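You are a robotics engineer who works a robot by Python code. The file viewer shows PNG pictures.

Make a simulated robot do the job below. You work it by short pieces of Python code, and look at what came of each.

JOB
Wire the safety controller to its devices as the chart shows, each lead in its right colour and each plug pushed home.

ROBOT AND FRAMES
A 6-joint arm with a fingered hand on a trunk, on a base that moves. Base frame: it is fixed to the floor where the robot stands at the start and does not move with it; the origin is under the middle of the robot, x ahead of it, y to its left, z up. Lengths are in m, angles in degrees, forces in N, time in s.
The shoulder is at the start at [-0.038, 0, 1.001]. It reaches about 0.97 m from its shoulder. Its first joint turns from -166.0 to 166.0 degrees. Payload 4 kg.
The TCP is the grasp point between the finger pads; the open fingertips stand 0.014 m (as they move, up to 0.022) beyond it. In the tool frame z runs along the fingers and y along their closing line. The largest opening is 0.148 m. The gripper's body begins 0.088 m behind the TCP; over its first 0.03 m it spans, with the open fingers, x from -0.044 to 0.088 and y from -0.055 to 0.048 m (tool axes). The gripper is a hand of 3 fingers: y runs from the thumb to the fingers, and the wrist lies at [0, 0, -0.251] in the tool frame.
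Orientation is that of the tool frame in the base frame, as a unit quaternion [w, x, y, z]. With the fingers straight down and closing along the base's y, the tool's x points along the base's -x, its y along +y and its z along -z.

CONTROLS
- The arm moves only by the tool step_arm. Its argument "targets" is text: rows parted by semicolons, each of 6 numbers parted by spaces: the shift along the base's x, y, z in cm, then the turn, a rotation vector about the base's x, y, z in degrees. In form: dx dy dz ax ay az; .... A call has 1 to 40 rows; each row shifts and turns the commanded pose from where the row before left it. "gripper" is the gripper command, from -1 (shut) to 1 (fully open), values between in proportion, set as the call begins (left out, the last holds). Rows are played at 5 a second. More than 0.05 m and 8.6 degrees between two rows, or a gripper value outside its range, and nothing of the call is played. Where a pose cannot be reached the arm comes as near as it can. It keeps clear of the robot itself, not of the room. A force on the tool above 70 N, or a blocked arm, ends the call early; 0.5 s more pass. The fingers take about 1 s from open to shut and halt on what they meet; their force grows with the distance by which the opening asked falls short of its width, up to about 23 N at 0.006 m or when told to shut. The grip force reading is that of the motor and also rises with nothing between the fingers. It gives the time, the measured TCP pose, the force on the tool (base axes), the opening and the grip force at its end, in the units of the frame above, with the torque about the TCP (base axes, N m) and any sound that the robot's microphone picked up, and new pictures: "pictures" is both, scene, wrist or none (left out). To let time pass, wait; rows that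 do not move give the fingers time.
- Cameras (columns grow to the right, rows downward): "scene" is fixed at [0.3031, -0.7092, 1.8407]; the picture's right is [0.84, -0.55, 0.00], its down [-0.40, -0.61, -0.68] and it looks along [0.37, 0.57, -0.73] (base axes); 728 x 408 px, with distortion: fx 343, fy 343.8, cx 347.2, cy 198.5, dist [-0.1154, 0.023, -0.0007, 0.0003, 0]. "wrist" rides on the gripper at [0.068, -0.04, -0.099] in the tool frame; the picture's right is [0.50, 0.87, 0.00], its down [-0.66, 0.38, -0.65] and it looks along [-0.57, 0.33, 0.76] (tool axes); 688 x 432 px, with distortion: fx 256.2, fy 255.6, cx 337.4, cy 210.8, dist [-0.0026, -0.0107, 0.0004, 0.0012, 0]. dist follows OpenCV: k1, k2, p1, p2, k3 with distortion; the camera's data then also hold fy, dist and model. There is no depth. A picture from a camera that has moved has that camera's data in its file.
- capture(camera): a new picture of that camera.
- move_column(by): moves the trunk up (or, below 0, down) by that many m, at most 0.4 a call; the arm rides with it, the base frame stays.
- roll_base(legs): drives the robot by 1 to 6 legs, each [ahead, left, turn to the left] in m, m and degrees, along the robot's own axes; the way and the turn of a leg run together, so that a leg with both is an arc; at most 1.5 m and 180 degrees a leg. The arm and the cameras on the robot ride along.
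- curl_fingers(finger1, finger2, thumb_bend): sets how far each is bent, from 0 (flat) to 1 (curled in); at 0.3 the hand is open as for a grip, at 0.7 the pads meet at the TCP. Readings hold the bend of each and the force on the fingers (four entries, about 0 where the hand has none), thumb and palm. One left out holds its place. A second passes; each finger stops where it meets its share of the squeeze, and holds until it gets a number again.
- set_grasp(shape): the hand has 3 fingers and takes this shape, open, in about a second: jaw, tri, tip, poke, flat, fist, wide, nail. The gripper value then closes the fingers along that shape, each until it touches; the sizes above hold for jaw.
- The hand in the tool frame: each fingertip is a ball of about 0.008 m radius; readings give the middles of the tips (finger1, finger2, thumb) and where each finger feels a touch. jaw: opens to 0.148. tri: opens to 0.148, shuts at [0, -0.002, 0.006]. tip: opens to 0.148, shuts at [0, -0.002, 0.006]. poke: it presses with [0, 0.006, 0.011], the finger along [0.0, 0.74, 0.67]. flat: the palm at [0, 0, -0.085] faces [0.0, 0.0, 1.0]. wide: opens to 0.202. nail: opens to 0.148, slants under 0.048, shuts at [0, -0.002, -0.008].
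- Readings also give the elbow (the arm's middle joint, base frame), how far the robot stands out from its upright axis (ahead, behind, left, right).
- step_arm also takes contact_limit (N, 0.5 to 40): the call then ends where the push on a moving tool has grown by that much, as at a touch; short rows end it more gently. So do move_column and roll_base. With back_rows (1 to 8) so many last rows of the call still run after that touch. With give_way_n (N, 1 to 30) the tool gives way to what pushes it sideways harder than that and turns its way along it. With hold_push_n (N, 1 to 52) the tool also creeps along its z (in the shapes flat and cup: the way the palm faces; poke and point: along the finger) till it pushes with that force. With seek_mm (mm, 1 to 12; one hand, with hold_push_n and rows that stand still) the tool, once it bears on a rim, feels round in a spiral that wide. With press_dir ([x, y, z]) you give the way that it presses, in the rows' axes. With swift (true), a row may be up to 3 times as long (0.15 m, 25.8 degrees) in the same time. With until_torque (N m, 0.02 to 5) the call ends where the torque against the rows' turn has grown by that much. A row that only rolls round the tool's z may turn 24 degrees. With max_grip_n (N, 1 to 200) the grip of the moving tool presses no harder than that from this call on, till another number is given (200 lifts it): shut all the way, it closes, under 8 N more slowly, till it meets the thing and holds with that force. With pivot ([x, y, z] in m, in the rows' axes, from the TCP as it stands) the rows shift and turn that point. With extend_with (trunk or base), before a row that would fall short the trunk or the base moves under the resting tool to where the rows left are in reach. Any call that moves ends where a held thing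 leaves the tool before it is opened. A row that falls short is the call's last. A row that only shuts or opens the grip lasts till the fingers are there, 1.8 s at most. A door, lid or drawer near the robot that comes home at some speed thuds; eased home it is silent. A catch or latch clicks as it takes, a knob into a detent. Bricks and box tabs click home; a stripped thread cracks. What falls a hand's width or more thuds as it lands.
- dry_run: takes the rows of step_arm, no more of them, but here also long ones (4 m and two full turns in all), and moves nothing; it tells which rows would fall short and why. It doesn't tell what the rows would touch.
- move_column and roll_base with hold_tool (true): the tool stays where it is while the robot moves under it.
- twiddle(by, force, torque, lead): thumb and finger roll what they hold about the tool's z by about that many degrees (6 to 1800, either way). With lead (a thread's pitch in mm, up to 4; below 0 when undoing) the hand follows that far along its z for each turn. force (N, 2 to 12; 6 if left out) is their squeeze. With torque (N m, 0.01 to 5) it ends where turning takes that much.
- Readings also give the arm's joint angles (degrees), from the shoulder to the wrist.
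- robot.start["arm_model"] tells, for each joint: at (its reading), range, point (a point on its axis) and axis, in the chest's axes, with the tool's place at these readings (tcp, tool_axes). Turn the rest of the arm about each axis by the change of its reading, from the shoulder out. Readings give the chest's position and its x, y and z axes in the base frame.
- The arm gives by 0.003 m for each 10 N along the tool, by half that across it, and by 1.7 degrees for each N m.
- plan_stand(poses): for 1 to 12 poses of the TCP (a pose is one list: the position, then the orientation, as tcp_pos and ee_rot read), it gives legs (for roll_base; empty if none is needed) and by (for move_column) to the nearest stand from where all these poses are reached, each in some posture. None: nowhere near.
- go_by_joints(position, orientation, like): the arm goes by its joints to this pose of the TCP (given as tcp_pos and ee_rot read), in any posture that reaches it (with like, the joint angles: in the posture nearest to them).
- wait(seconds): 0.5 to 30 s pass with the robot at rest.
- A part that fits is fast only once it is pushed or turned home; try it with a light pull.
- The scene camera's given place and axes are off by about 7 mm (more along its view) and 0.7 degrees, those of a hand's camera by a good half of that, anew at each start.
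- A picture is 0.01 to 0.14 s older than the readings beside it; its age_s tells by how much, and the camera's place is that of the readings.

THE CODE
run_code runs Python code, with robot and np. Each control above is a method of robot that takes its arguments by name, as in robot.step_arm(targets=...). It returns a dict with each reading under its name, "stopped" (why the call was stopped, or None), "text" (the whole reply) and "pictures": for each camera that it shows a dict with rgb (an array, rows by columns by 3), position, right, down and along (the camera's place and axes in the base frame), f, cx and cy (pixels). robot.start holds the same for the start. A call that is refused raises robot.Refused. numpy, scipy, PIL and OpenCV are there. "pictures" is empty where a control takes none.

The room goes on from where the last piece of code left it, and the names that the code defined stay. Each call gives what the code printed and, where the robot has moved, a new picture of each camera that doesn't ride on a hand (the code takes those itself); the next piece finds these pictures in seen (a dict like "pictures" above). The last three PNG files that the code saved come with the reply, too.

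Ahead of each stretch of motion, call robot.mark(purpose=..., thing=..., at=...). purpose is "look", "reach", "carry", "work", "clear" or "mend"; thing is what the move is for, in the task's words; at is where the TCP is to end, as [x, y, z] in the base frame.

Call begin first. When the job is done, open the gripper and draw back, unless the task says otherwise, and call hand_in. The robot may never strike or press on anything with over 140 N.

Request:
begin()

```text
The code runs in /workdir/runs/start0.
time: 0.0
tcp_pos: [0.2668, -0.2193, 1.2133]
ee_rot: [0.001, 0.0, 1.0, -0.001]
ft_force: [0.3, -0.4, -0.4]
torque: [-0.02, -0.03, 0.01]
opening: 0.1478
grip_force: 0.0
shape: jaw
bend: [0.3, 0.3, 0.3]
finger forces: [0.0, 0.1, 0.1, 0.0, 0.1, 0.0]
fingertips: [[0.0703, 0.0413, 0.0064], [-0.0712, 0.0411, 0.006], [-0.0003, -0.081, 0.0065]]
joint angles: [46.6, -8.4, 0.0, 81.4, 8.3, 99.1, -134.7]
elbow: [0.0255, 0.0125, 1.3706]
trunk travel left (down, up): [-0.15, 0.167]
robot x, y, heading: [0.0004, 0.0001, 0.1]
stands out: [0.349, 0.316, 0.357, 0.311]
chest position: [-0.0668, -0.0, 1.0063]
chest axes: [[0.9806, 0.0, -0.196], [0.0, 1.0, 0.0], [0.196, 0.0, 0.9806]]
at 0 s; pictures: scene
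```

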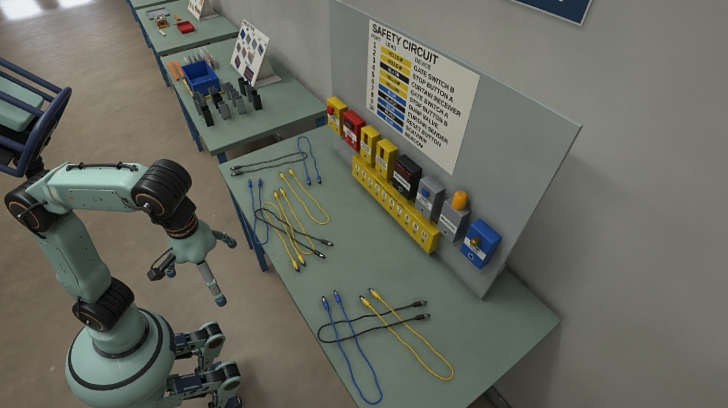

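```python
import numpy as np, cv2
from PIL import Image
print(robot.start.keys())
for k,v in robot.start.items():
    if k not in('pictures',): print(k, v)
p=robot.start['pictures']['scene']
print({k:v for k,v in p.items() if k!='rgb'})
im=Image.fromarray(p['rgb'])
im.resize((728*2,408*2),Image.LANCZOS).save('s0.png')
im.crop((310,0,530,290)).resize((220*5,290*5),Image.LANCZOS).save('s1.png')
r=robot.capture(camera='wrist')
print(r.keys())
w=r['pictures']['wrist']
print({k:v for k,v in w.items() if k!='rgb'})
Image.fromarray(w['rgb']).resize((688*2,432*2),Image.LANCZOS).save('w0.png')
```

```text
dict_keys(['stopped', 'text', 'time', 'tcp_pos', 'ee_rot', 'ft_force', 'torque', 'opening', 'grip_force', 'shape', 'bend', 'finger forces', 'fingertips', 'joint angles', 'elbow', 'trunk travel left (down, up)', 'robot x, y, heading', 'stands out', 'chest position', 'chest axes', 'pictures', 'arm_model'])
stopped None
text time: 0.0
tcp_pos: [0.2668, -0.2193, 1.2133]
ee_rot: [0.001, 0.0, 1.0, -0.001]
ft_force: [0.3, -0.4, -0.4]
torque: [-0.02, -0.03, 0.01]
opening: 0.1478
grip_force: 0.0
shape: jaw
bend: [0.3, 0.3, 0.3]
finger forces: [0.0, 0.1, 0.1, 0.0, 0.1, 0.0]
fingertips: [[0.0703, 0.0413, 0.0064], [-0.0712, 0.0411, 0.006], [-0.0003, -0.081, 0.0065]]
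joint angles: [46.6, -8.4, 0.0, 81.4, 8.3, 99.1, -134.7]
elbow: [0.0255, 0.0125, 1.3706]
trunk travel left (down, up): [-0.15, 0.167]
robot x, y, heading: [0.0004, 0.0001, 0.1]
stands out: [0.349, 0.316, 0.357, 0.311]
chest position: [-0.0668, -0.0, 1.0063]
chest axes: [[0.9806, 0.0, -0.196], [0.0, 1.0, 0.0], [0.196, 0.0, 0.9806]]
time 0.0
tcp_pos [0.2668, -0.2193, 1.2133]
ee_rot [0.001, 0.0, 1.0, -0.001]
ft_force [0.3, -0.4, -0.4]
torque [-0.02, -0.03, 0.01]
opening 0.1478
grip_force 0.0
shape jaw
bend [0.3, 0.3, 0.3]
finger forces [0.0, 0.1, 0.1, 0.0, 0.1, 0.0]
fingertips [[0.0703, 0.0413, 0.0064], [-0.0712, 0.0411, 0.006], [-0.0003, -0.081, 0.0065]]
joint angles [46.6, -8.4, 0.0, 81.4, 8.3, 99.1, -134.7]
elbow [0.0255, 0.0125, 1.3706]
trunk travel left (down, up) [-0.15, 0.167]
robot x, y, heading [0.0004, 0.0001, 0.1]
stands out [0.349, 0.316, 0.357, 0.311]
chest position [-0.0668, -0.0, 1.0063]
chest axes [[0.9806, 0.0, -0.196], [0.0, 1.0, 0.0], [0.196, 0.0, 0.9806]]
arm_model {'at': [46.6, -8.38, 0.0, 81.36, 8.31, 99.09, -134.71], 'range': [[-164.0, 164.0], [-84.0, 118.0], [0.0, 0.0], [2.0, 147.0], [-164.0, 164.0], [-115.0, 115.0], [-172.0, 172.0]], 'point': [[0.03, 0.0, -0.1675], [0.03, 0.0, 0.0], [0.0188, 0.0119, 0.1111], [0.0183, 0.0123, 0.3759], [0.0834, -0.0564, 0.4447], [0.2378, -0.2197, 0.5135], [0.2515, -0.2197, 0.4448]], 'axis': [[0.0, 0.0, -1.0], [0.7265, 0.6871, 0.0], [0.0, 0.0, 0.0], [0.7265, 0.6871, 0.0], [0.657, -0.6947, 0.2928], [0.6899, 0.7106, 0.1381], [0.1964, -0.0001, -0.9805]], 'slides': [False, False, False, False, False, False, False], 'tcp': [0.287, -0.2197, 0.2677], 'tool_axes': [[-0.9805, 0.0, -0.1964], [0.0, 1.0, -0.0001], [0.1964, -0.0001, -0.9805]]}
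{'position': array([ 0.3031, -0.7092,  1.8407]), 'right': array([ 0.8373, -0.5468,  0.    ]), 'down': array([-0.3991, -0.6111, -0.6835]), 'along': array([ 0.3737,  0.5723, -0.7299]), 'f': 343.0, 'cx': 347.2, 'cy': 198.5, 'fy': 343.8, 'dist': array([-0.1154,  0.023 , -0.0007,  0.0003,  0.    ]), 'model': 'radial', 'age_s': 0.079}
dict_keys(['stopped', 'text', 'taken', 'pictures'])
{'position': array([ 0.1979, -0.2581,  1.3122]), 'right': array([-0.4988,  0.8667, -0.001 ]), 'down': array([0.6553, 0.378 , 0.6539]), 'along': array([ 0.5671,  0.3256, -0.7566]), 'f': 256.2, 'cx': 337.4, 'cy': 210.8, 'fy': 255.6, 'dist': array([-0.0026, -0.0107,  0.0004,  0.0012,  0.    ]), 'model': 'radial', 'age_s': 0.027}
at 0 s; pictures: s0.png, s1.png, w0.png
```

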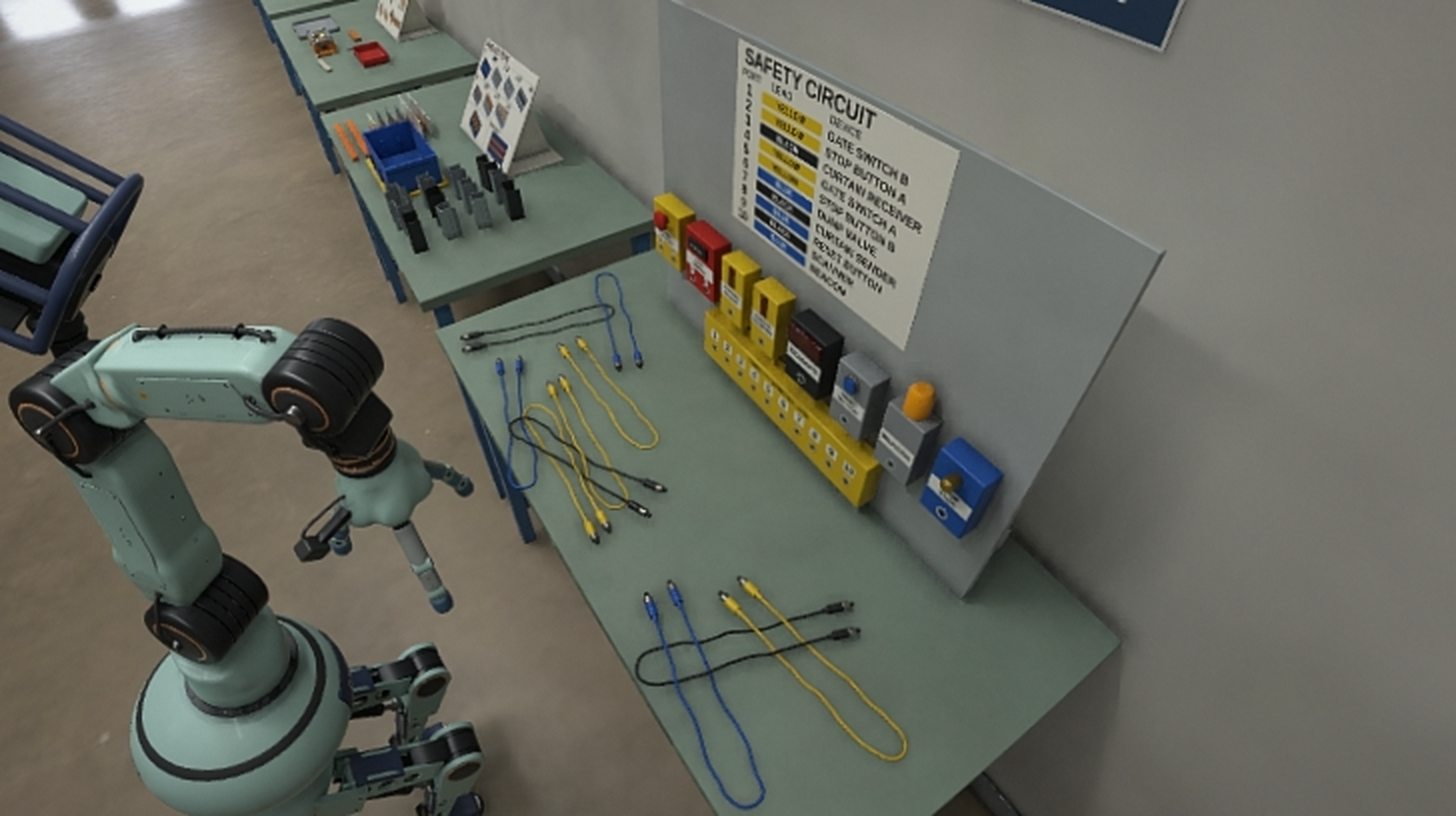

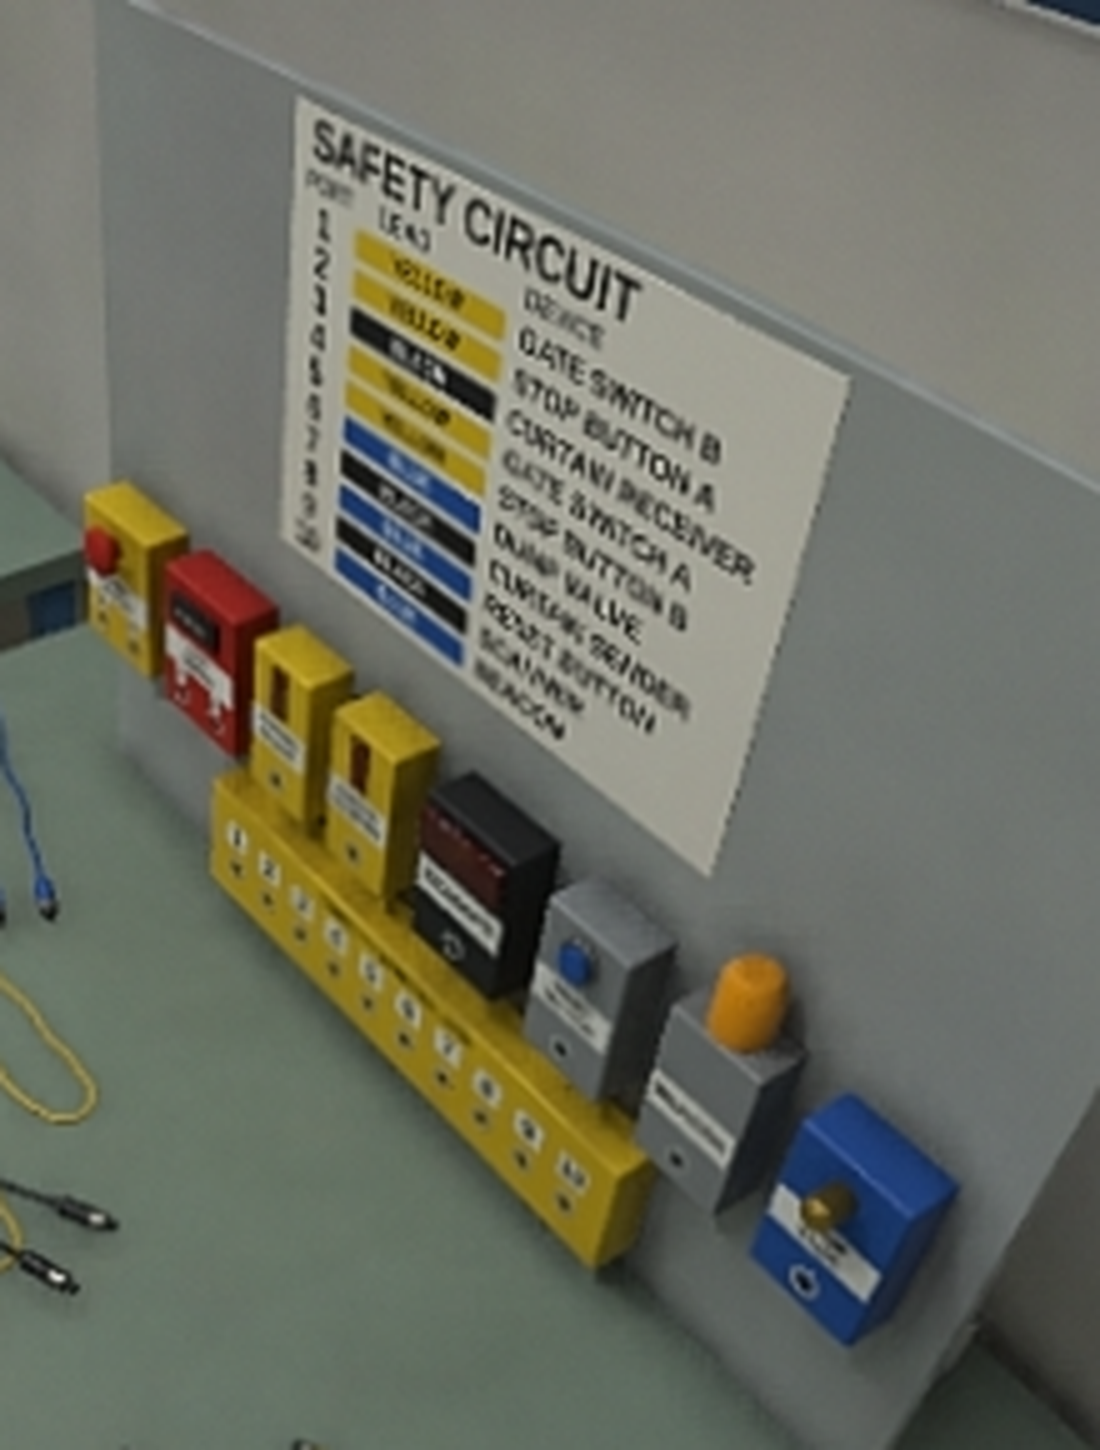

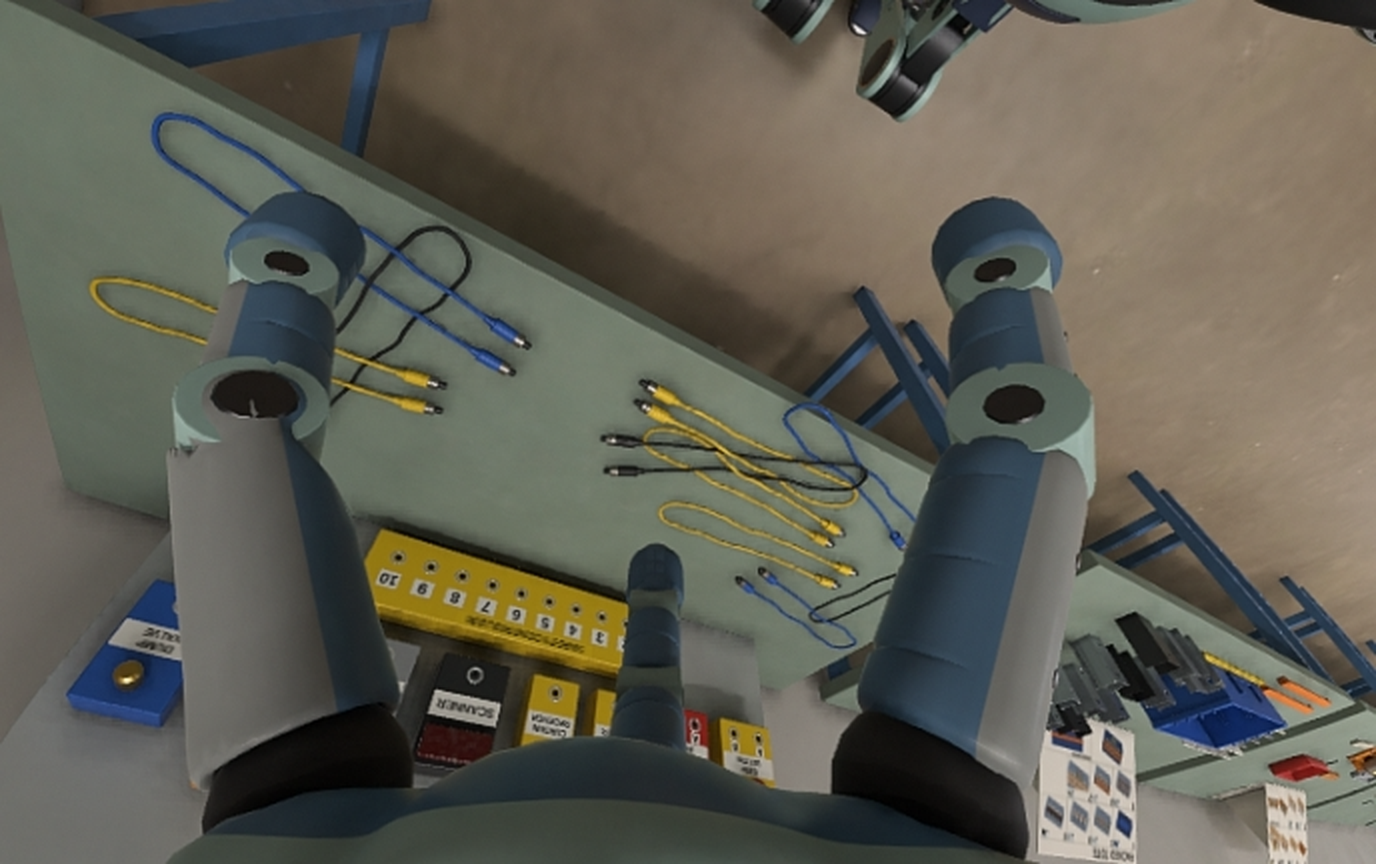

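```python
import time
S0=robot.start['pictures']['scene']; W0=w
def K(p): return np.array([[p['f'],0,p['cx']],[0,p.get('fy',p['f']),p['cy']],[0,0,1.]])
def Rc(p): 
    M=np.array([p['right'],p['down'],p['along']]).T
    U,_,Vt=np.linalg.svd(M); return U@Vt
def ray(p,uv):
    uv=np.array(uv,float).reshape(-1,1,2)
    n=cv2.undistortPointsIter(uv,K(p),np.array(p['dist'],float),None,None,(3,100,1e-9)).reshape(-1,2)
    d=np.c_[n,np.ones(len(n))]@Rc(p).T
    d/=np.linalg.norm(d,axis=1)[:,None]
    return d if len(d)>1 else d[0]
def proj(p,X):
    X=np.array(X,float).reshape(-1,3)
    Y=(X-p['position'])@Rc(p)
    uv,_=cv2.projectPoints(Y,np.zeros(3),np.zeros(3),K(p),np.array(p['dist'],float))
    uv=uv.reshape(-1,2)
    return uv if len(uv)>1 else uv[0]
def onplane(p,uv,ax,val):
    d=ray(p,uv); o=np.array(p['position'])
    t=(val-o[ax])/d[...,ax]
    return o+d*t[...,None] if d.ndim>1 else o+d*t
def tri(obs):
    A=np.zeros((3,3));b=np.zeros(3);L=[]
    for p,uv in obs:
        d=ray(p,uv);P=np.eye(3)-np.outer(d,d);A+=P;b+=P@p['position'];L.append((P,p['position']))
    X=np.linalg.solve(A,b)
    return X,[float(np.linalg.norm(P@(X-o))) for P,o in L]
def crop(p,box,s,name,grid=True,rot=False):
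    from PIL import ImageDraw
    x0,y0,x1,y1=box
    im=Image.fromarray(p['rgb']).crop(box).resize(((x1-x0)*s,(y1-y0)*s),Image.BICUBIC)
    if grid:
        d=ImageDraw.Draw(im); st=10 if s>=5 else 20
        for x in range((x0//st+1)*st,x1,st):
            X=(x-x0+.5)*s; d.line([X,0,X,8],fill='white'); d.text((X+2,8),str(x),fill='white')
        for y in range((y0//st+1)*st,y1,st):
            Y=(y-y0+.5)*s; d.line([0,Y,8,Y],fill='white'); d.text((10,Y-5),str(y),fill='white')
    if rot: im=im.rotate(180)
    im.save(name); return im
# average several pictures against grain
def avg(cam,n=6):
    ps=[robot.capture(camera=cam)['pictures'][cam] for _ in range(n)]
    q=dict(ps[-1]); q['rgb']=np.clip(np.mean([x['rgb'].astype(float) for x in ps],0)+.5,0,255).astype(np.uint8)
    return q
S0=avg('scene'); W0=avg('wrist')
crop(S0,(215,125,355,285),8,'a.png')
crop(S0,(305,275,465,408),8,'b.png')
crop(W0,(170,160,470,400),5,'c.png')
```

```text
at 0 s; pictures: a.png, b.png, c.png
```

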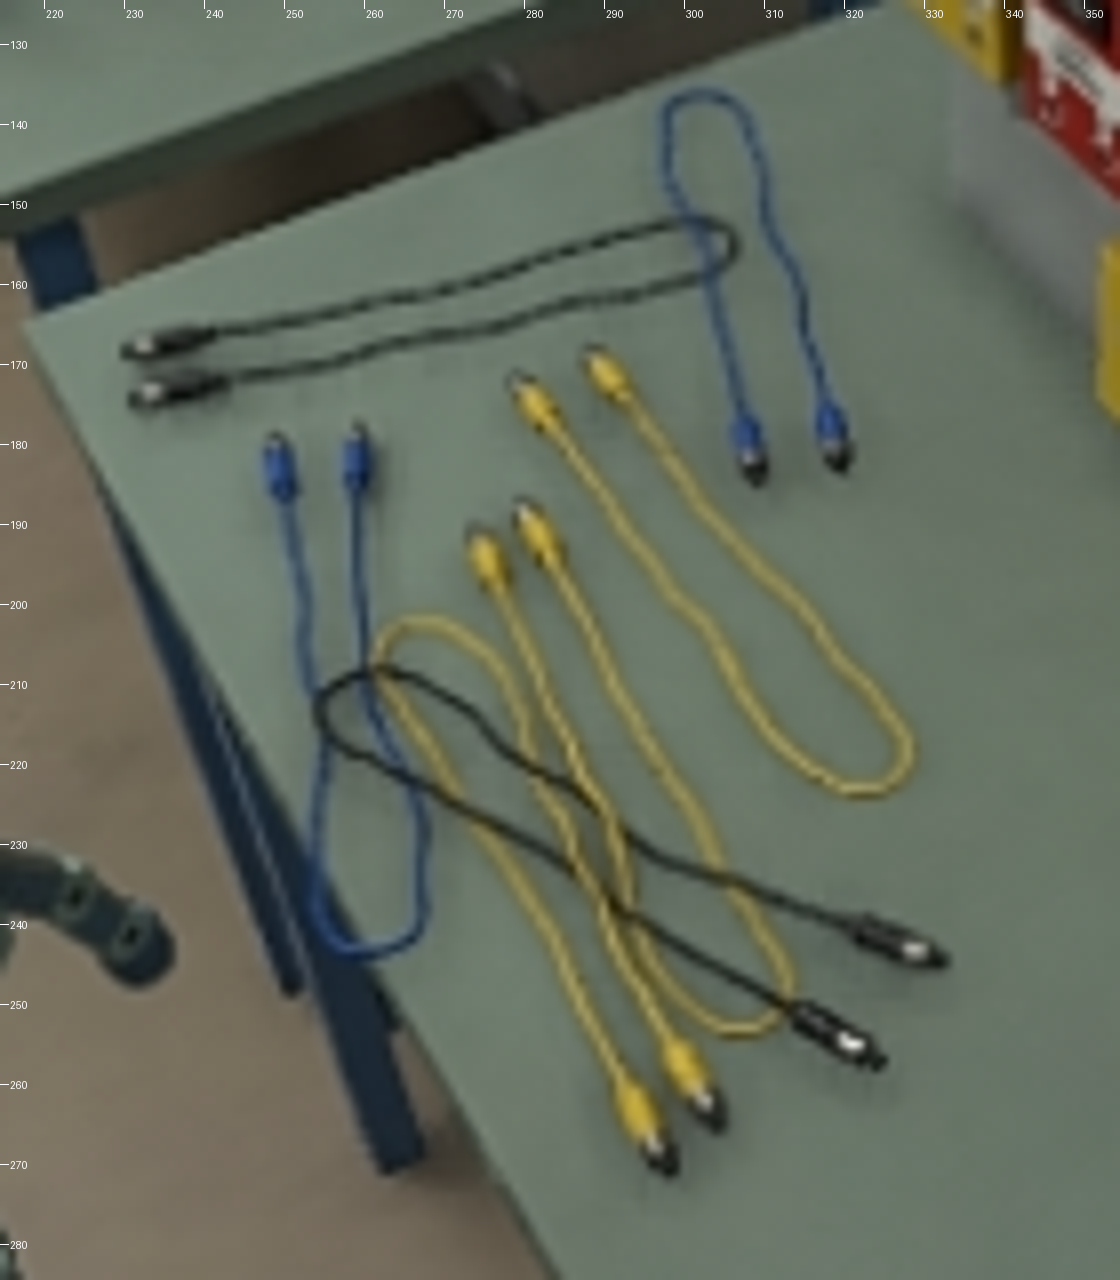

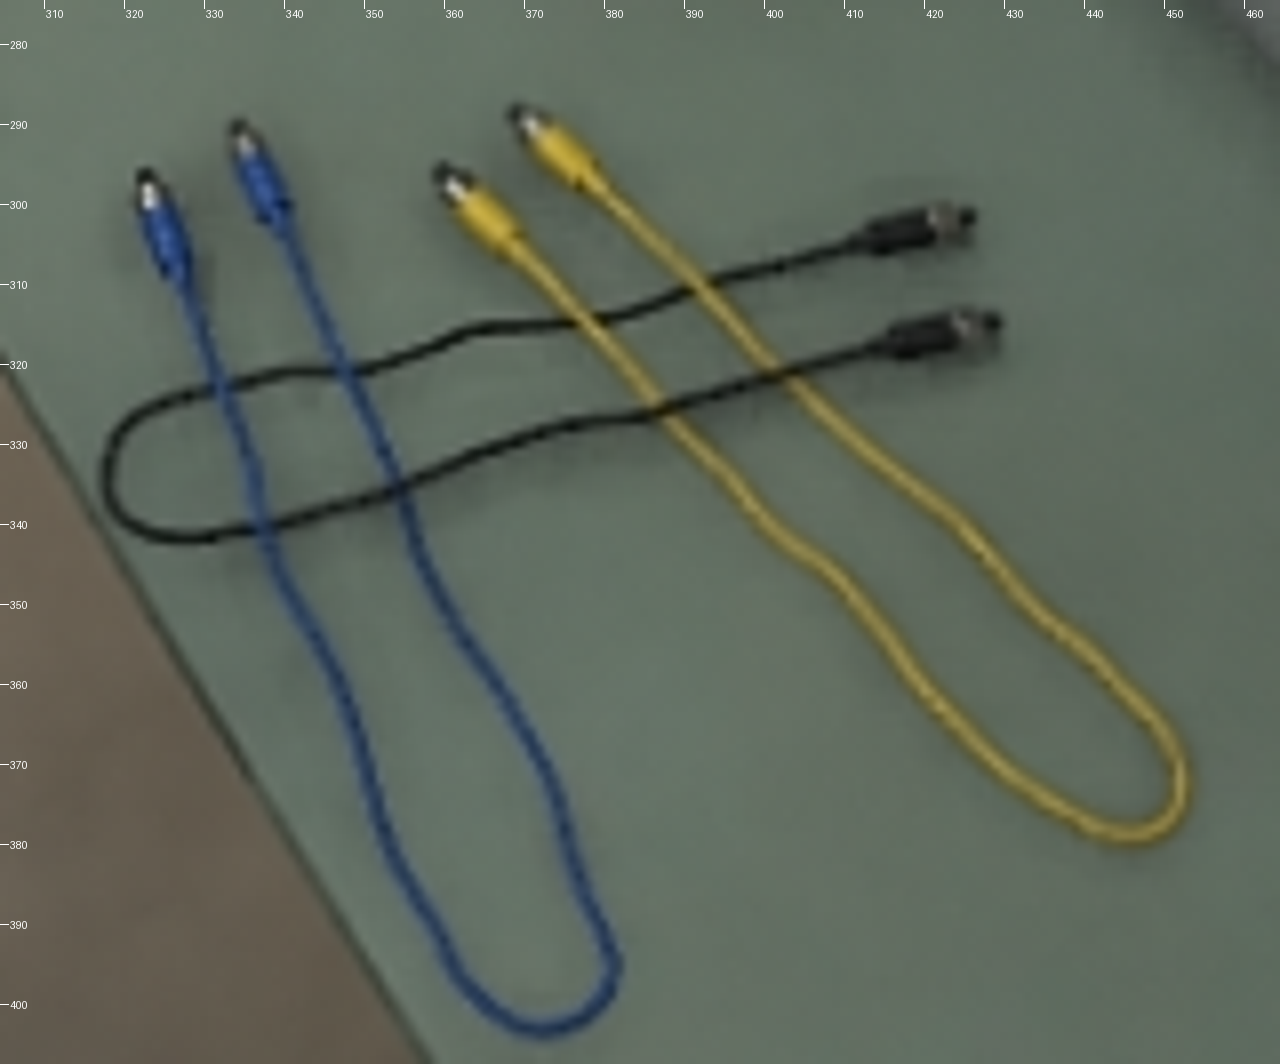

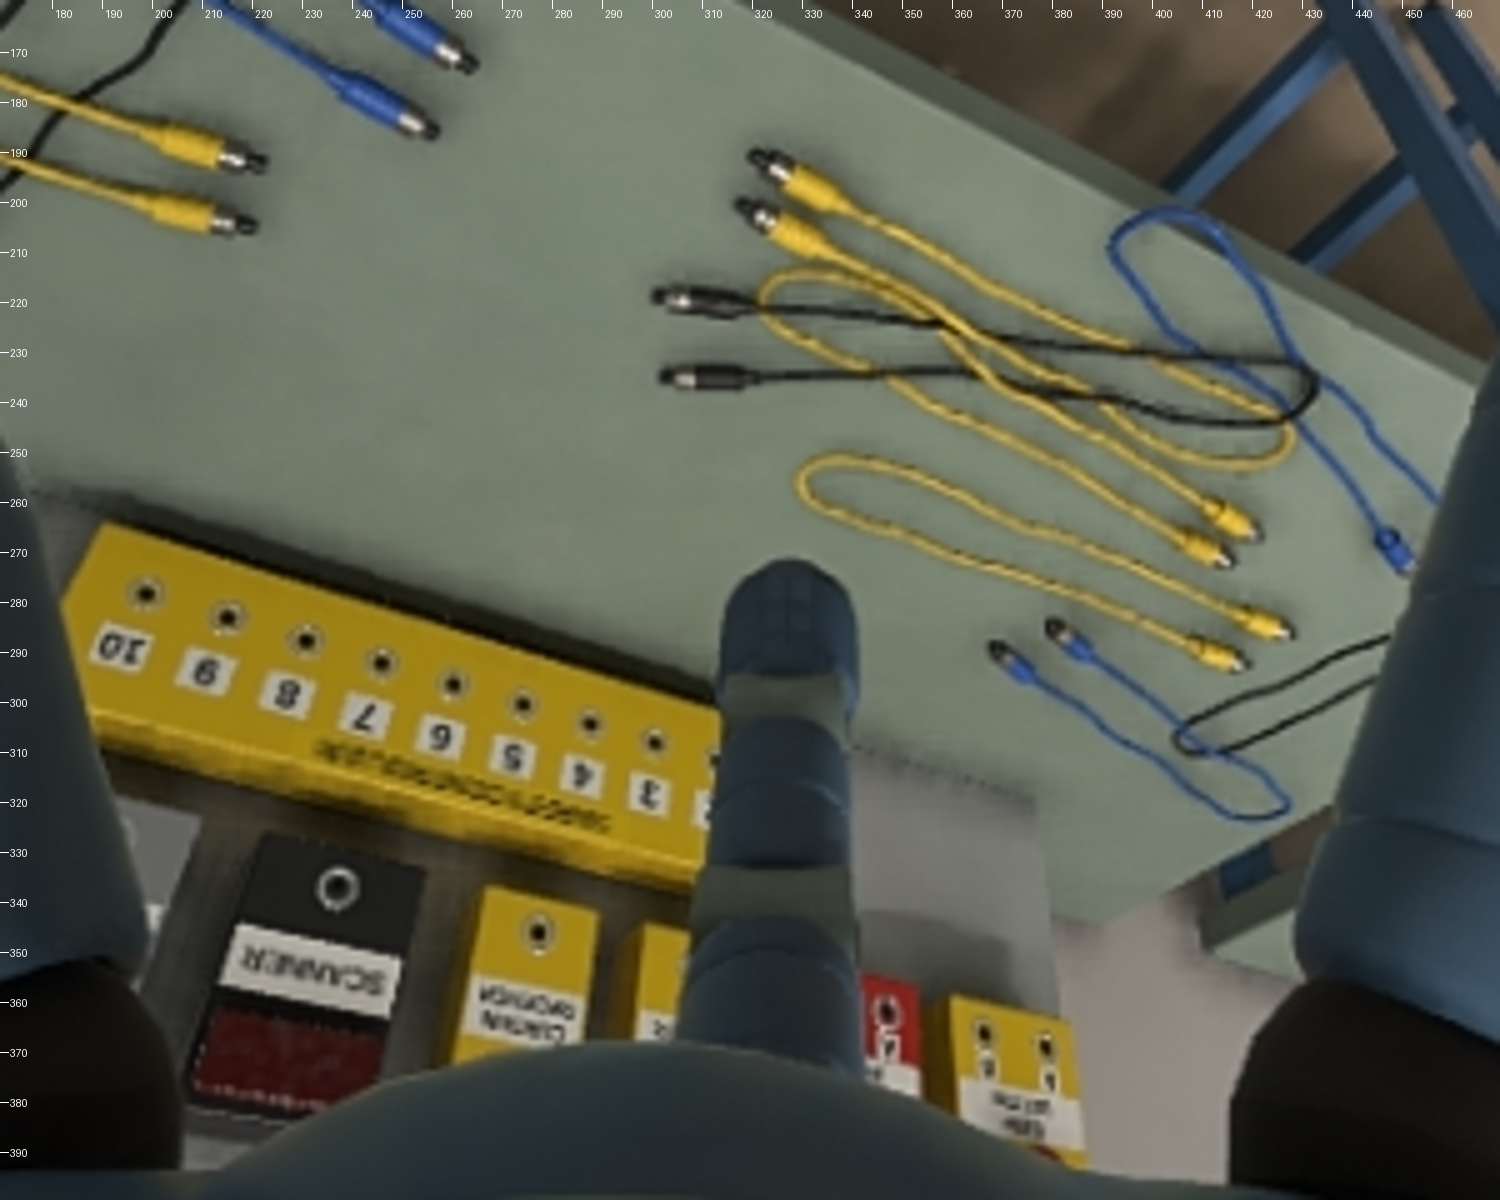

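```python
crop(S0,(320,85,420,215),10,'a.png')
crop(S0,(380,160,510,280),10,'b.png')
crop(S0,(360,15,490,180),8,'c.png')
def cs(px,py,box,s): return (box[0]+px/s-.5, box[1]+py/s-.5)
A=(215,125);B=(305,275);C=(170,160)
pairs={'blkA':(cs(945,960,A,8),cs(660,377,C,5)),'blkB':(cs(884,1061,A,8),cs(653,296,C,5)),
'yel1':(cs(720,1127,A,8),cs(737,205,C,5)),'yel2':(cs(672,1172,A,8),cs(750,156,C,5)),
'blu1':(cs(145,172,B,8),cs(477,65,C,5)),'blu2':(cs(237,123,B,8),cs(437,132,C,5)),
'y3':(cs(438,166,B,8),cs(266,162,C,5)),'y4':(cs(512,108,B,8),cs(255,225,C,5)),
'b5':(cs(758,483,A,8),cs(1048,624,C,5)),'b6':(cs(842,470,A,8),cs(990,647,C,5)),
}
for k,(a,b) in pairs.items():
    print(k,tri([(S0,a),(W0,b)]))
```

```text
blkA (array([ 0.63661825, -0.10722525,  0.876634  ]), [0.0006331561294764566, 0.0006331561294764955])
blkB (array([ 0.59030084, -0.13335176,  0.87343844]), [0.0011106048010209838, 0.001110604801020982])
yel1 (array([ 0.51631337, -0.12728093,  0.8803236 ]), [0.002343979356676511, 0.0023439793566764717])
yel2 (array([ 0.49024874, -0.13465527,  0.87975837]), [0.002817214564049279, 0.0028172145640493283])
blu1 (array([ 0.51377911, -0.24765757,  0.86679482]), [0.0024145666826379895, 0.0024145666826379517])
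blu2 (array([ 0.55380724, -0.25054627,  0.8683193 ]), [0.001525601183567007, 0.0015256011835671425])
y3 (array([ 0.60909512, -0.30904454,  0.86620191]), [0.00033344017518369606, 0.00033344017518369075])
y4 (array([ 0.64746256, -0.30456753,  0.8663975 ]), [0.00015941410161681457, 0.00015941410161670908])
b5 (array([0.70516112, 0.17760359, 0.88671101]), [0.0038419551498798544, 0.003841955149879769])
b6 (array([0.74536544, 0.16433803, 0.88459348]), [0.004115213261785786, 0.004115213261785569])
at 0 s; pictures: a.png, b.png, c.png
```

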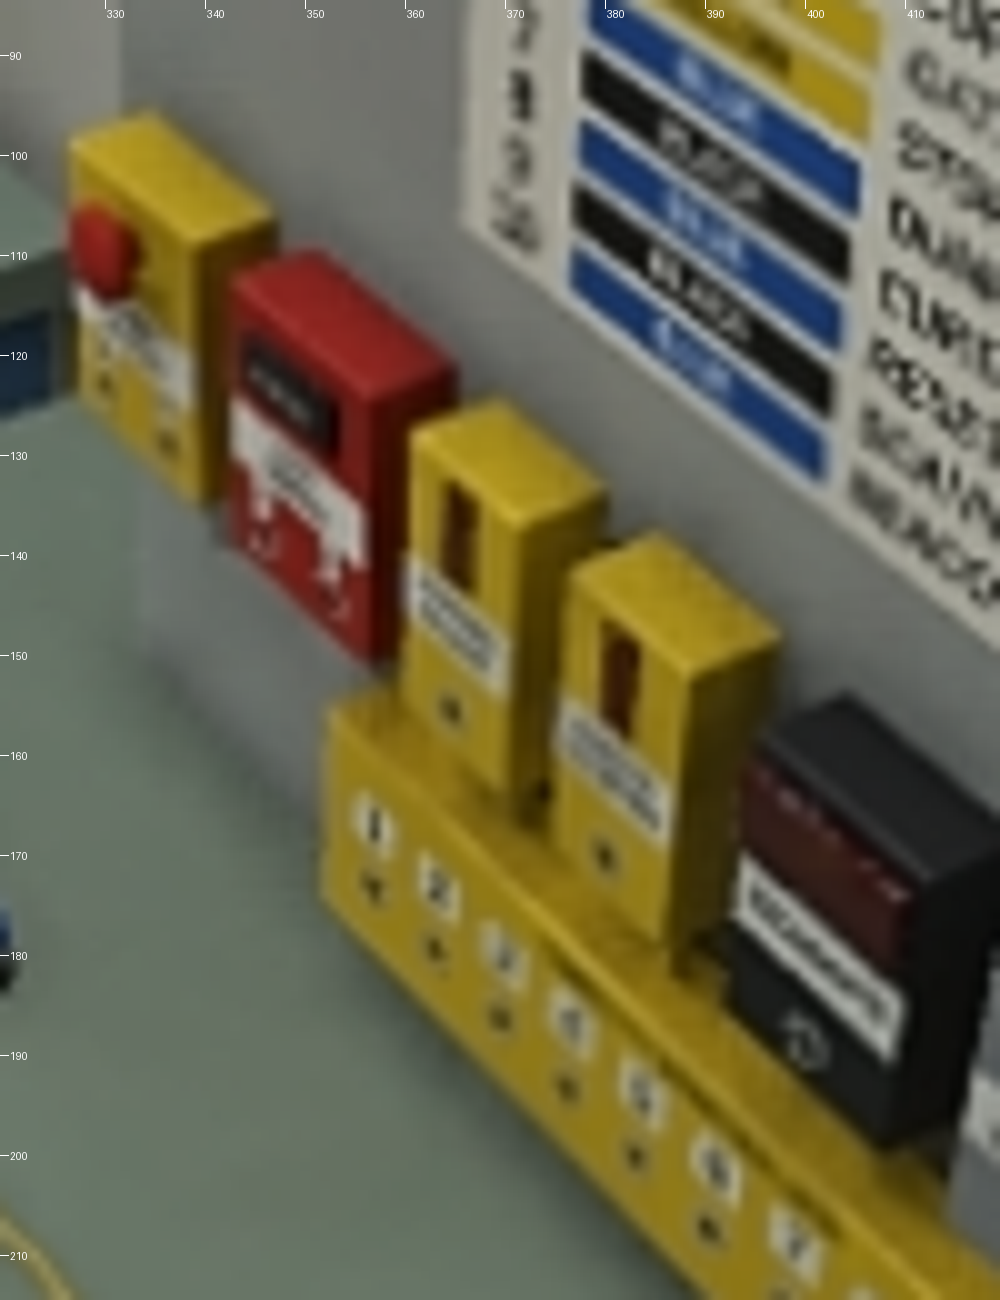

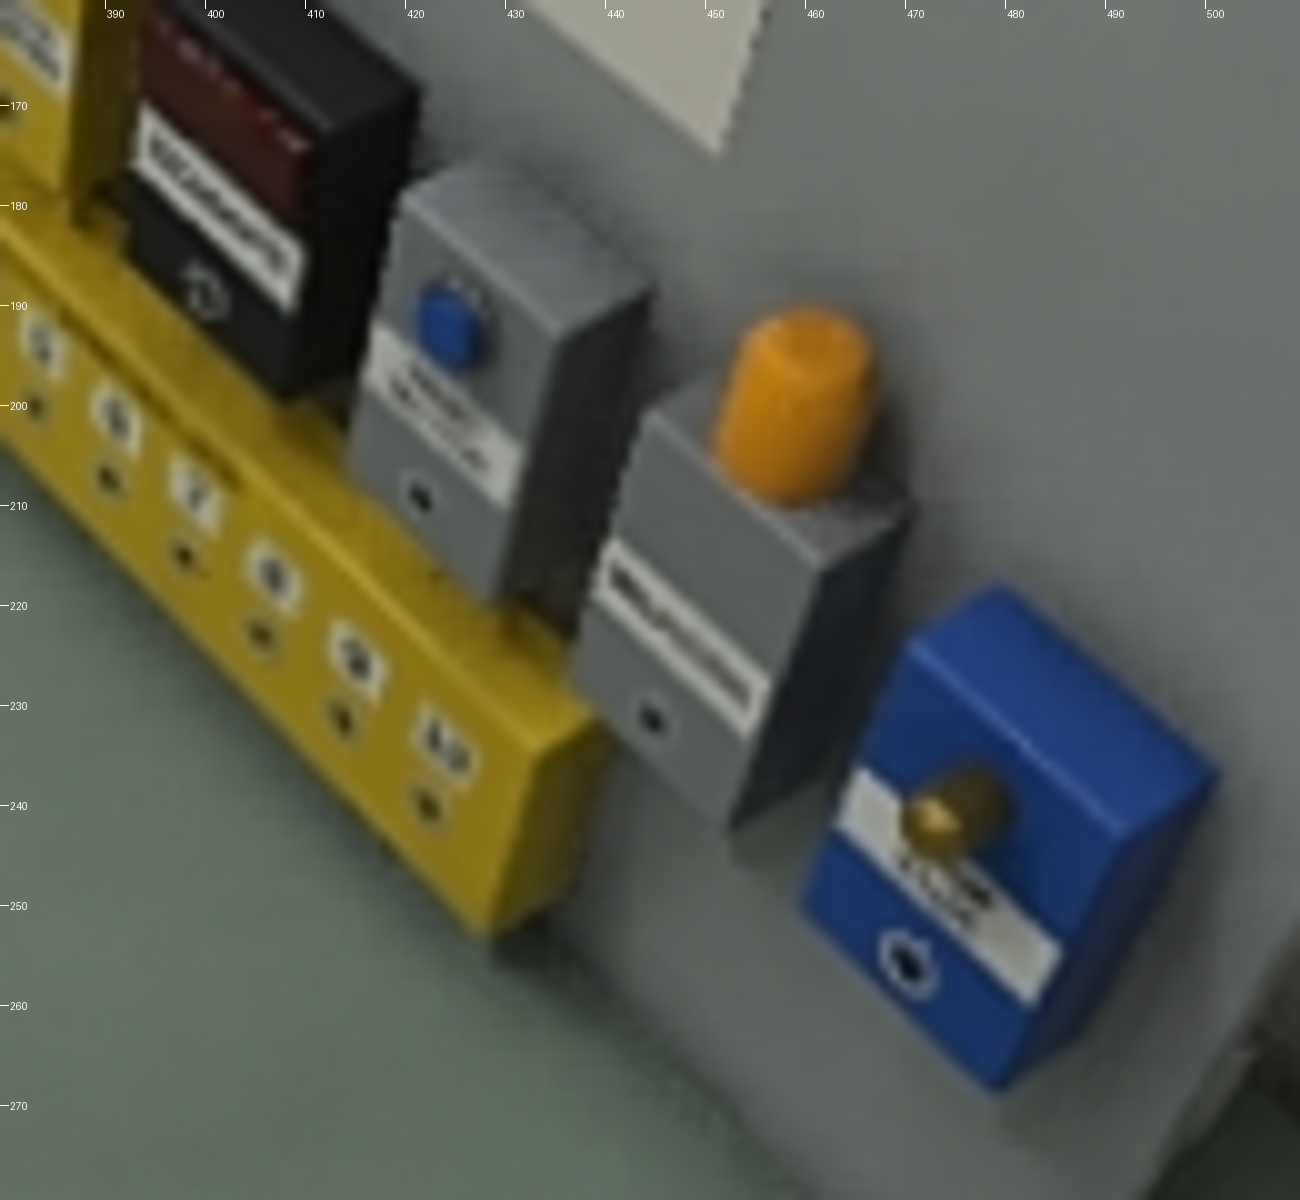

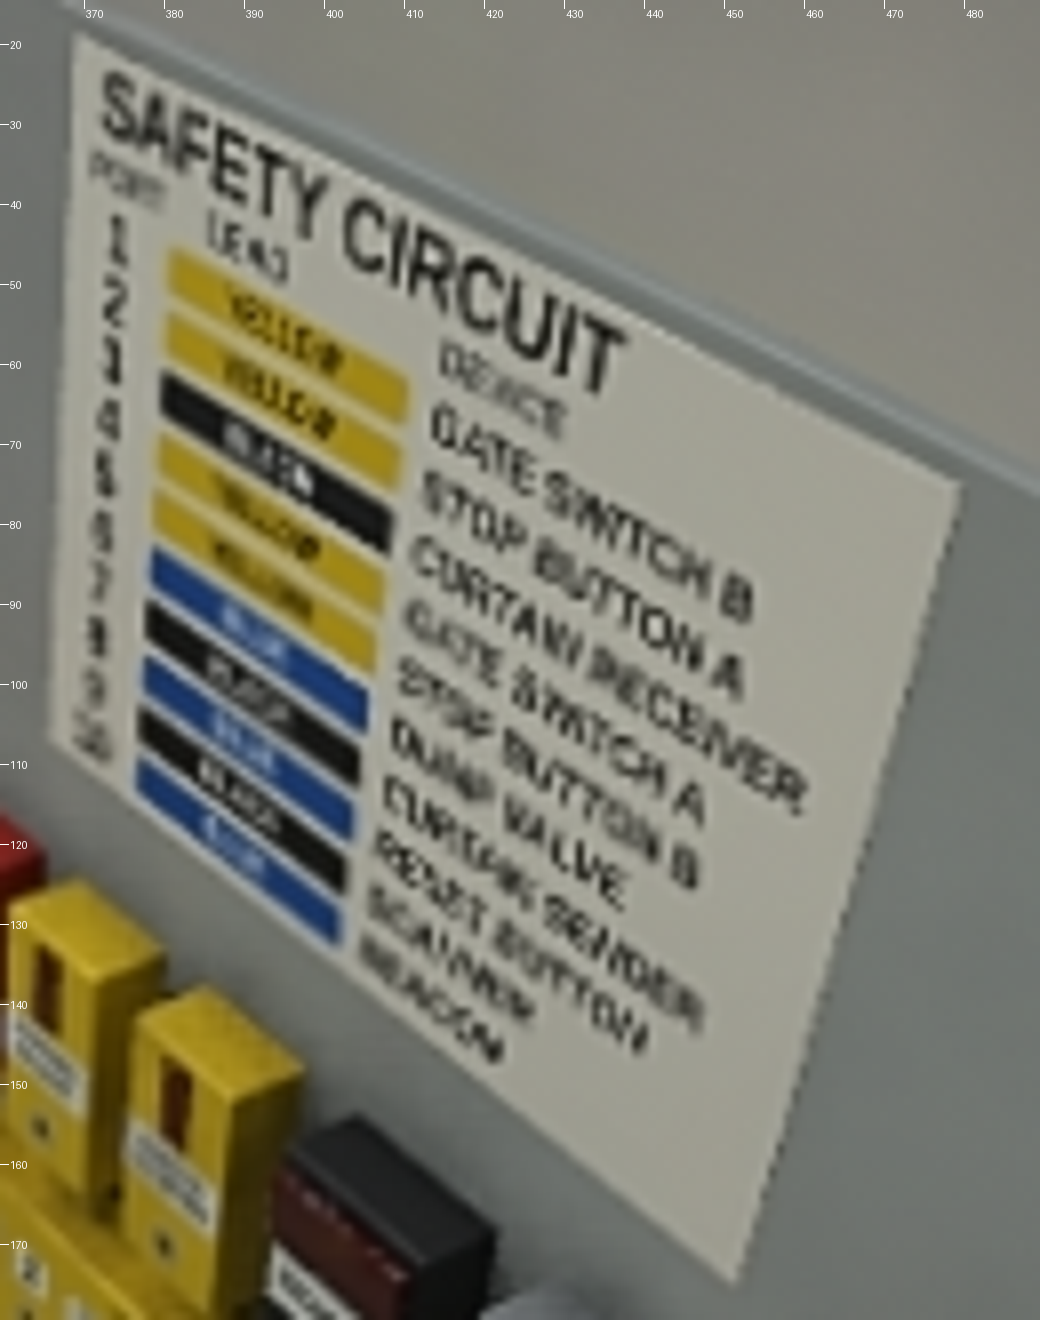

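```python
A2=(320,85);B2=(380,160)
sp={'1':cs(373,888,A2,10),'2':cs(435,948,A2,10),'3':cs(500,1017,A2,10),'4':cs(567,1085,A2,10),'5':cs(636,1155,A2,10),'6':cs(709,1227,A2,10),
'7':cs(184,556,B2,10),'8':cs(262,635,B2,10),'9':cs(343,719,B2,10),'10':cs(428,805,B2,10),
'stopA':cs(105,383,A2,10),'stopB':cs(168,441,A2,10),'gateA':cs(260,540,A2,10),'gateB':cs(332,603,A2,10),'sender':cs(452,710,A2,10),'receiver':cs(605,857,A2,10),'scanner':cs(804,1043,A2,10),
'reset':cs(420,497,B2,10),'beacon':cs(653,719,B2,10),'valve':cs(908,963,B2,10)}
wp={'10':cs(147,594,C,5),'9':cs(228,617,C,5),'8':cs(306,640,C,5),'7':cs(382,663,C,5),'6':cs(453,684,C,5),'5':cs(523,704,C,5),'4':cs(590,723,C,5),'3':cs(655,742,C,5),
'scanner':cs(338,888,C,5),'receiver':cs(539,932,C,5),'gateA':cs(887,1011,C,5),'stopB':cs(985,1032,C,5),'stopA':cs(1046,1046,C,5)}
for k in wp: print(k,*[np.round(x,4) for x in tri([(S0,sp[k]),(W0,wp[k])])])
for k in sp: print(k,np.round(onplane(S0,sp[k],0,0.84),4))
```

```text
10 [ 0.8763 -0.2861  0.9234] [0.0027 0.0027]
9 [ 0.8754 -0.244   0.9243] [0.0031 0.0031]
8 [ 0.8749 -0.2018  0.9253] [0.0035 0.0035]
7 [ 0.8745 -0.1596  0.9263] [0.0033 0.0033]
6 [ 0.8739 -0.1181  0.9278] [0.0041 0.0041]
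5 [ 0.8729 -0.0766  0.9286] [0.0041 0.0041]
4 [ 0.8727 -0.0351  0.929 ] [0.0044 0.0044]
3 [0.8723 0.0065 0.9297] [0.0045 0.0045]
scanner [ 0.8761 -0.1481  1.0454] [0.0037 0.0037]
receiver [ 0.8745 -0.0434  1.0467] [0.005 0.005]
gateA [0.8701 0.1644 1.0505] [0.0065 0.0065]
stopB [0.8755 0.2363 1.0492] [0.0083 0.0083]
stopA [0.8744 0.2802 1.0506] [0.0094 0.0094]
1 [0.84   0.0485 0.9848]
2 [0.84   0.0089 0.9862]
3 [ 0.84   -0.0314  0.9847]
4 [ 0.84   -0.0713  0.9847]
5 [ 0.84   -0.1108  0.9847]
6 [ 0.84   -0.1511  0.9857]
7 [ 0.84   -0.1912  0.9845]
8 [ 0.84   -0.2312  0.9847]
9 [ 0.84   -0.2713  0.9841]
10 [ 0.84   -0.3118  0.9845]
stopA [0.84   0.231  1.1008]
stopB [0.84   0.1862 1.101 ]
gateA [0.84   0.1241 1.0951]
gateB [0.84   0.0779 1.097 ]
sender [0.84   0.0054 1.0992]
receiver [ 0.84   -0.0802  1.0978]
scanner [ 0.84   -0.1813  1.0984]
reset [ 0.84   -0.2804  1.0986]
beacon [ 0.84   -0.3773  1.0985]
valve [ 0.84   -0.4735  1.0984]
at 0 s; pictures: none, as the robot has not moved
```

```python
crop(S0,(130,190,260,320),9,'a.png')
crop(S0,(40,250,280,408),5,'b.png')
zt=0.872
def P(px,py,box,s=8): return onplane(S0,cs(px,py,box,s),2,zt)
plugs={'K3a':((124,351),(215,335),A),'K3b':((130,400),(228,382),A),
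'B2a':((276,435),(287,502),A),'B2b':((360,426),(356,495),A),
'Y4a':((515,373),(555,428),A),'Y4b':((590,348),(628,400),A),
'B3a':((760,485),(743,417),A),'B3b':((843,472),(827,402),A),
'Y3a':((474,525),(497,588),A),'Y3b':((520,500),(552,566),A),
'K2a':((948,962),(850,926),A),'K2b':((886,1063),(793,1012),A),
'Y2a':((722,1130),(672,1042),A),'Y2b':((674,1175),(624,1083),A),
'B1a':((144,170),(184,288),B),'B1b':((235,121),(283,233),B),
'Y1a':((436,165),(522,252),B),'Y1b':((510,106),(602,188),B),
'K1a':((976,215),(853,241),B),'K1b':((1002,321),(872,348),B)}
PL={}
for k,(t,r,bx) in plugs.items():
    T=P(*t,bx);R_=P(*r,bx);d=T-R_
    PL[k]=(T,R_)
    print(k,T[:2].round(3),R_[:2].round(3),'len %.3f yaw %.0f'%(np.linalg.norm(d),np.degrees(np.arctan2(d[1],d[0]))))
for uv in [(218,165),(357,408),(560,320),(465,408),(483,299),(333,149)]:
    print(uv,onplane(S0,uv,2,0.865).round(3))
```

```text
K3a [0.475 0.472] [0.521 0.457] len 0.049 yaw 162
K3b [0.465 0.433] [0.514 0.417] len 0.052 yaw 162
B2a [0.52  0.365] [0.506 0.316] len 0.051 yaw 74
B2b [0.559 0.347] [0.538 0.301] len 0.051 yaw 65
Y4a [0.645 0.339] [0.644 0.289] len 0.050 yaw 89
Y4b [0.686 0.335] [0.685 0.288] len 0.047 yaw 88
B3a [0.712 0.195] [0.729 0.243] len 0.051 yaw -109
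B3b [0.752 0.18 ] [0.771 0.229] len 0.053 yaw -111
Y3a [0.579 0.248] [0.57  0.203] len 0.046 yaw 79
Y3b [0.606 0.252] [0.6   0.201] len 0.051 yaw 83
K2a [ 0.639 -0.105] [ 0.613 -0.066] len 0.047 yaw -57
K2b [ 0.59  -0.135] [ 0.57  -0.091] len 0.048 yaw -65
Y2a [ 0.517 -0.126] [ 0.52  -0.077] len 0.050 yaw -93
Y2b [ 0.49  -0.135] [ 0.493 -0.084] len 0.051 yaw -94
B1a [ 0.511 -0.251] [ 0.499 -0.301] len 0.052 yaw 76
B1b [ 0.552 -0.252] [ 0.542 -0.303] len 0.051 yaw 79
Y1a [ 0.607 -0.311] [ 0.613 -0.359] len 0.048 yaw 98
Y1b [ 0.645 -0.306] [ 0.654 -0.354] len 0.049 yaw 101
K1a [ 0.767 -0.443] [ 0.721 -0.425] len 0.050 yaw -22
K1b [ 0.746 -0.481] [ 0.699 -0.462] len 0.051 yaw -22
(218, 165) [0.439 0.532 0.865]
(357, 408) [ 0.424 -0.57   0.865]
(560, 320) [ 1.07  -0.727  0.865]
(465, 408) [ 0.653 -0.728  0.865]
(483, 299) [ 0.923 -0.536  0.865]
(333, 149) [0.916 0.347 0.865]
at 0 s; pictures: a.png, b.png
```

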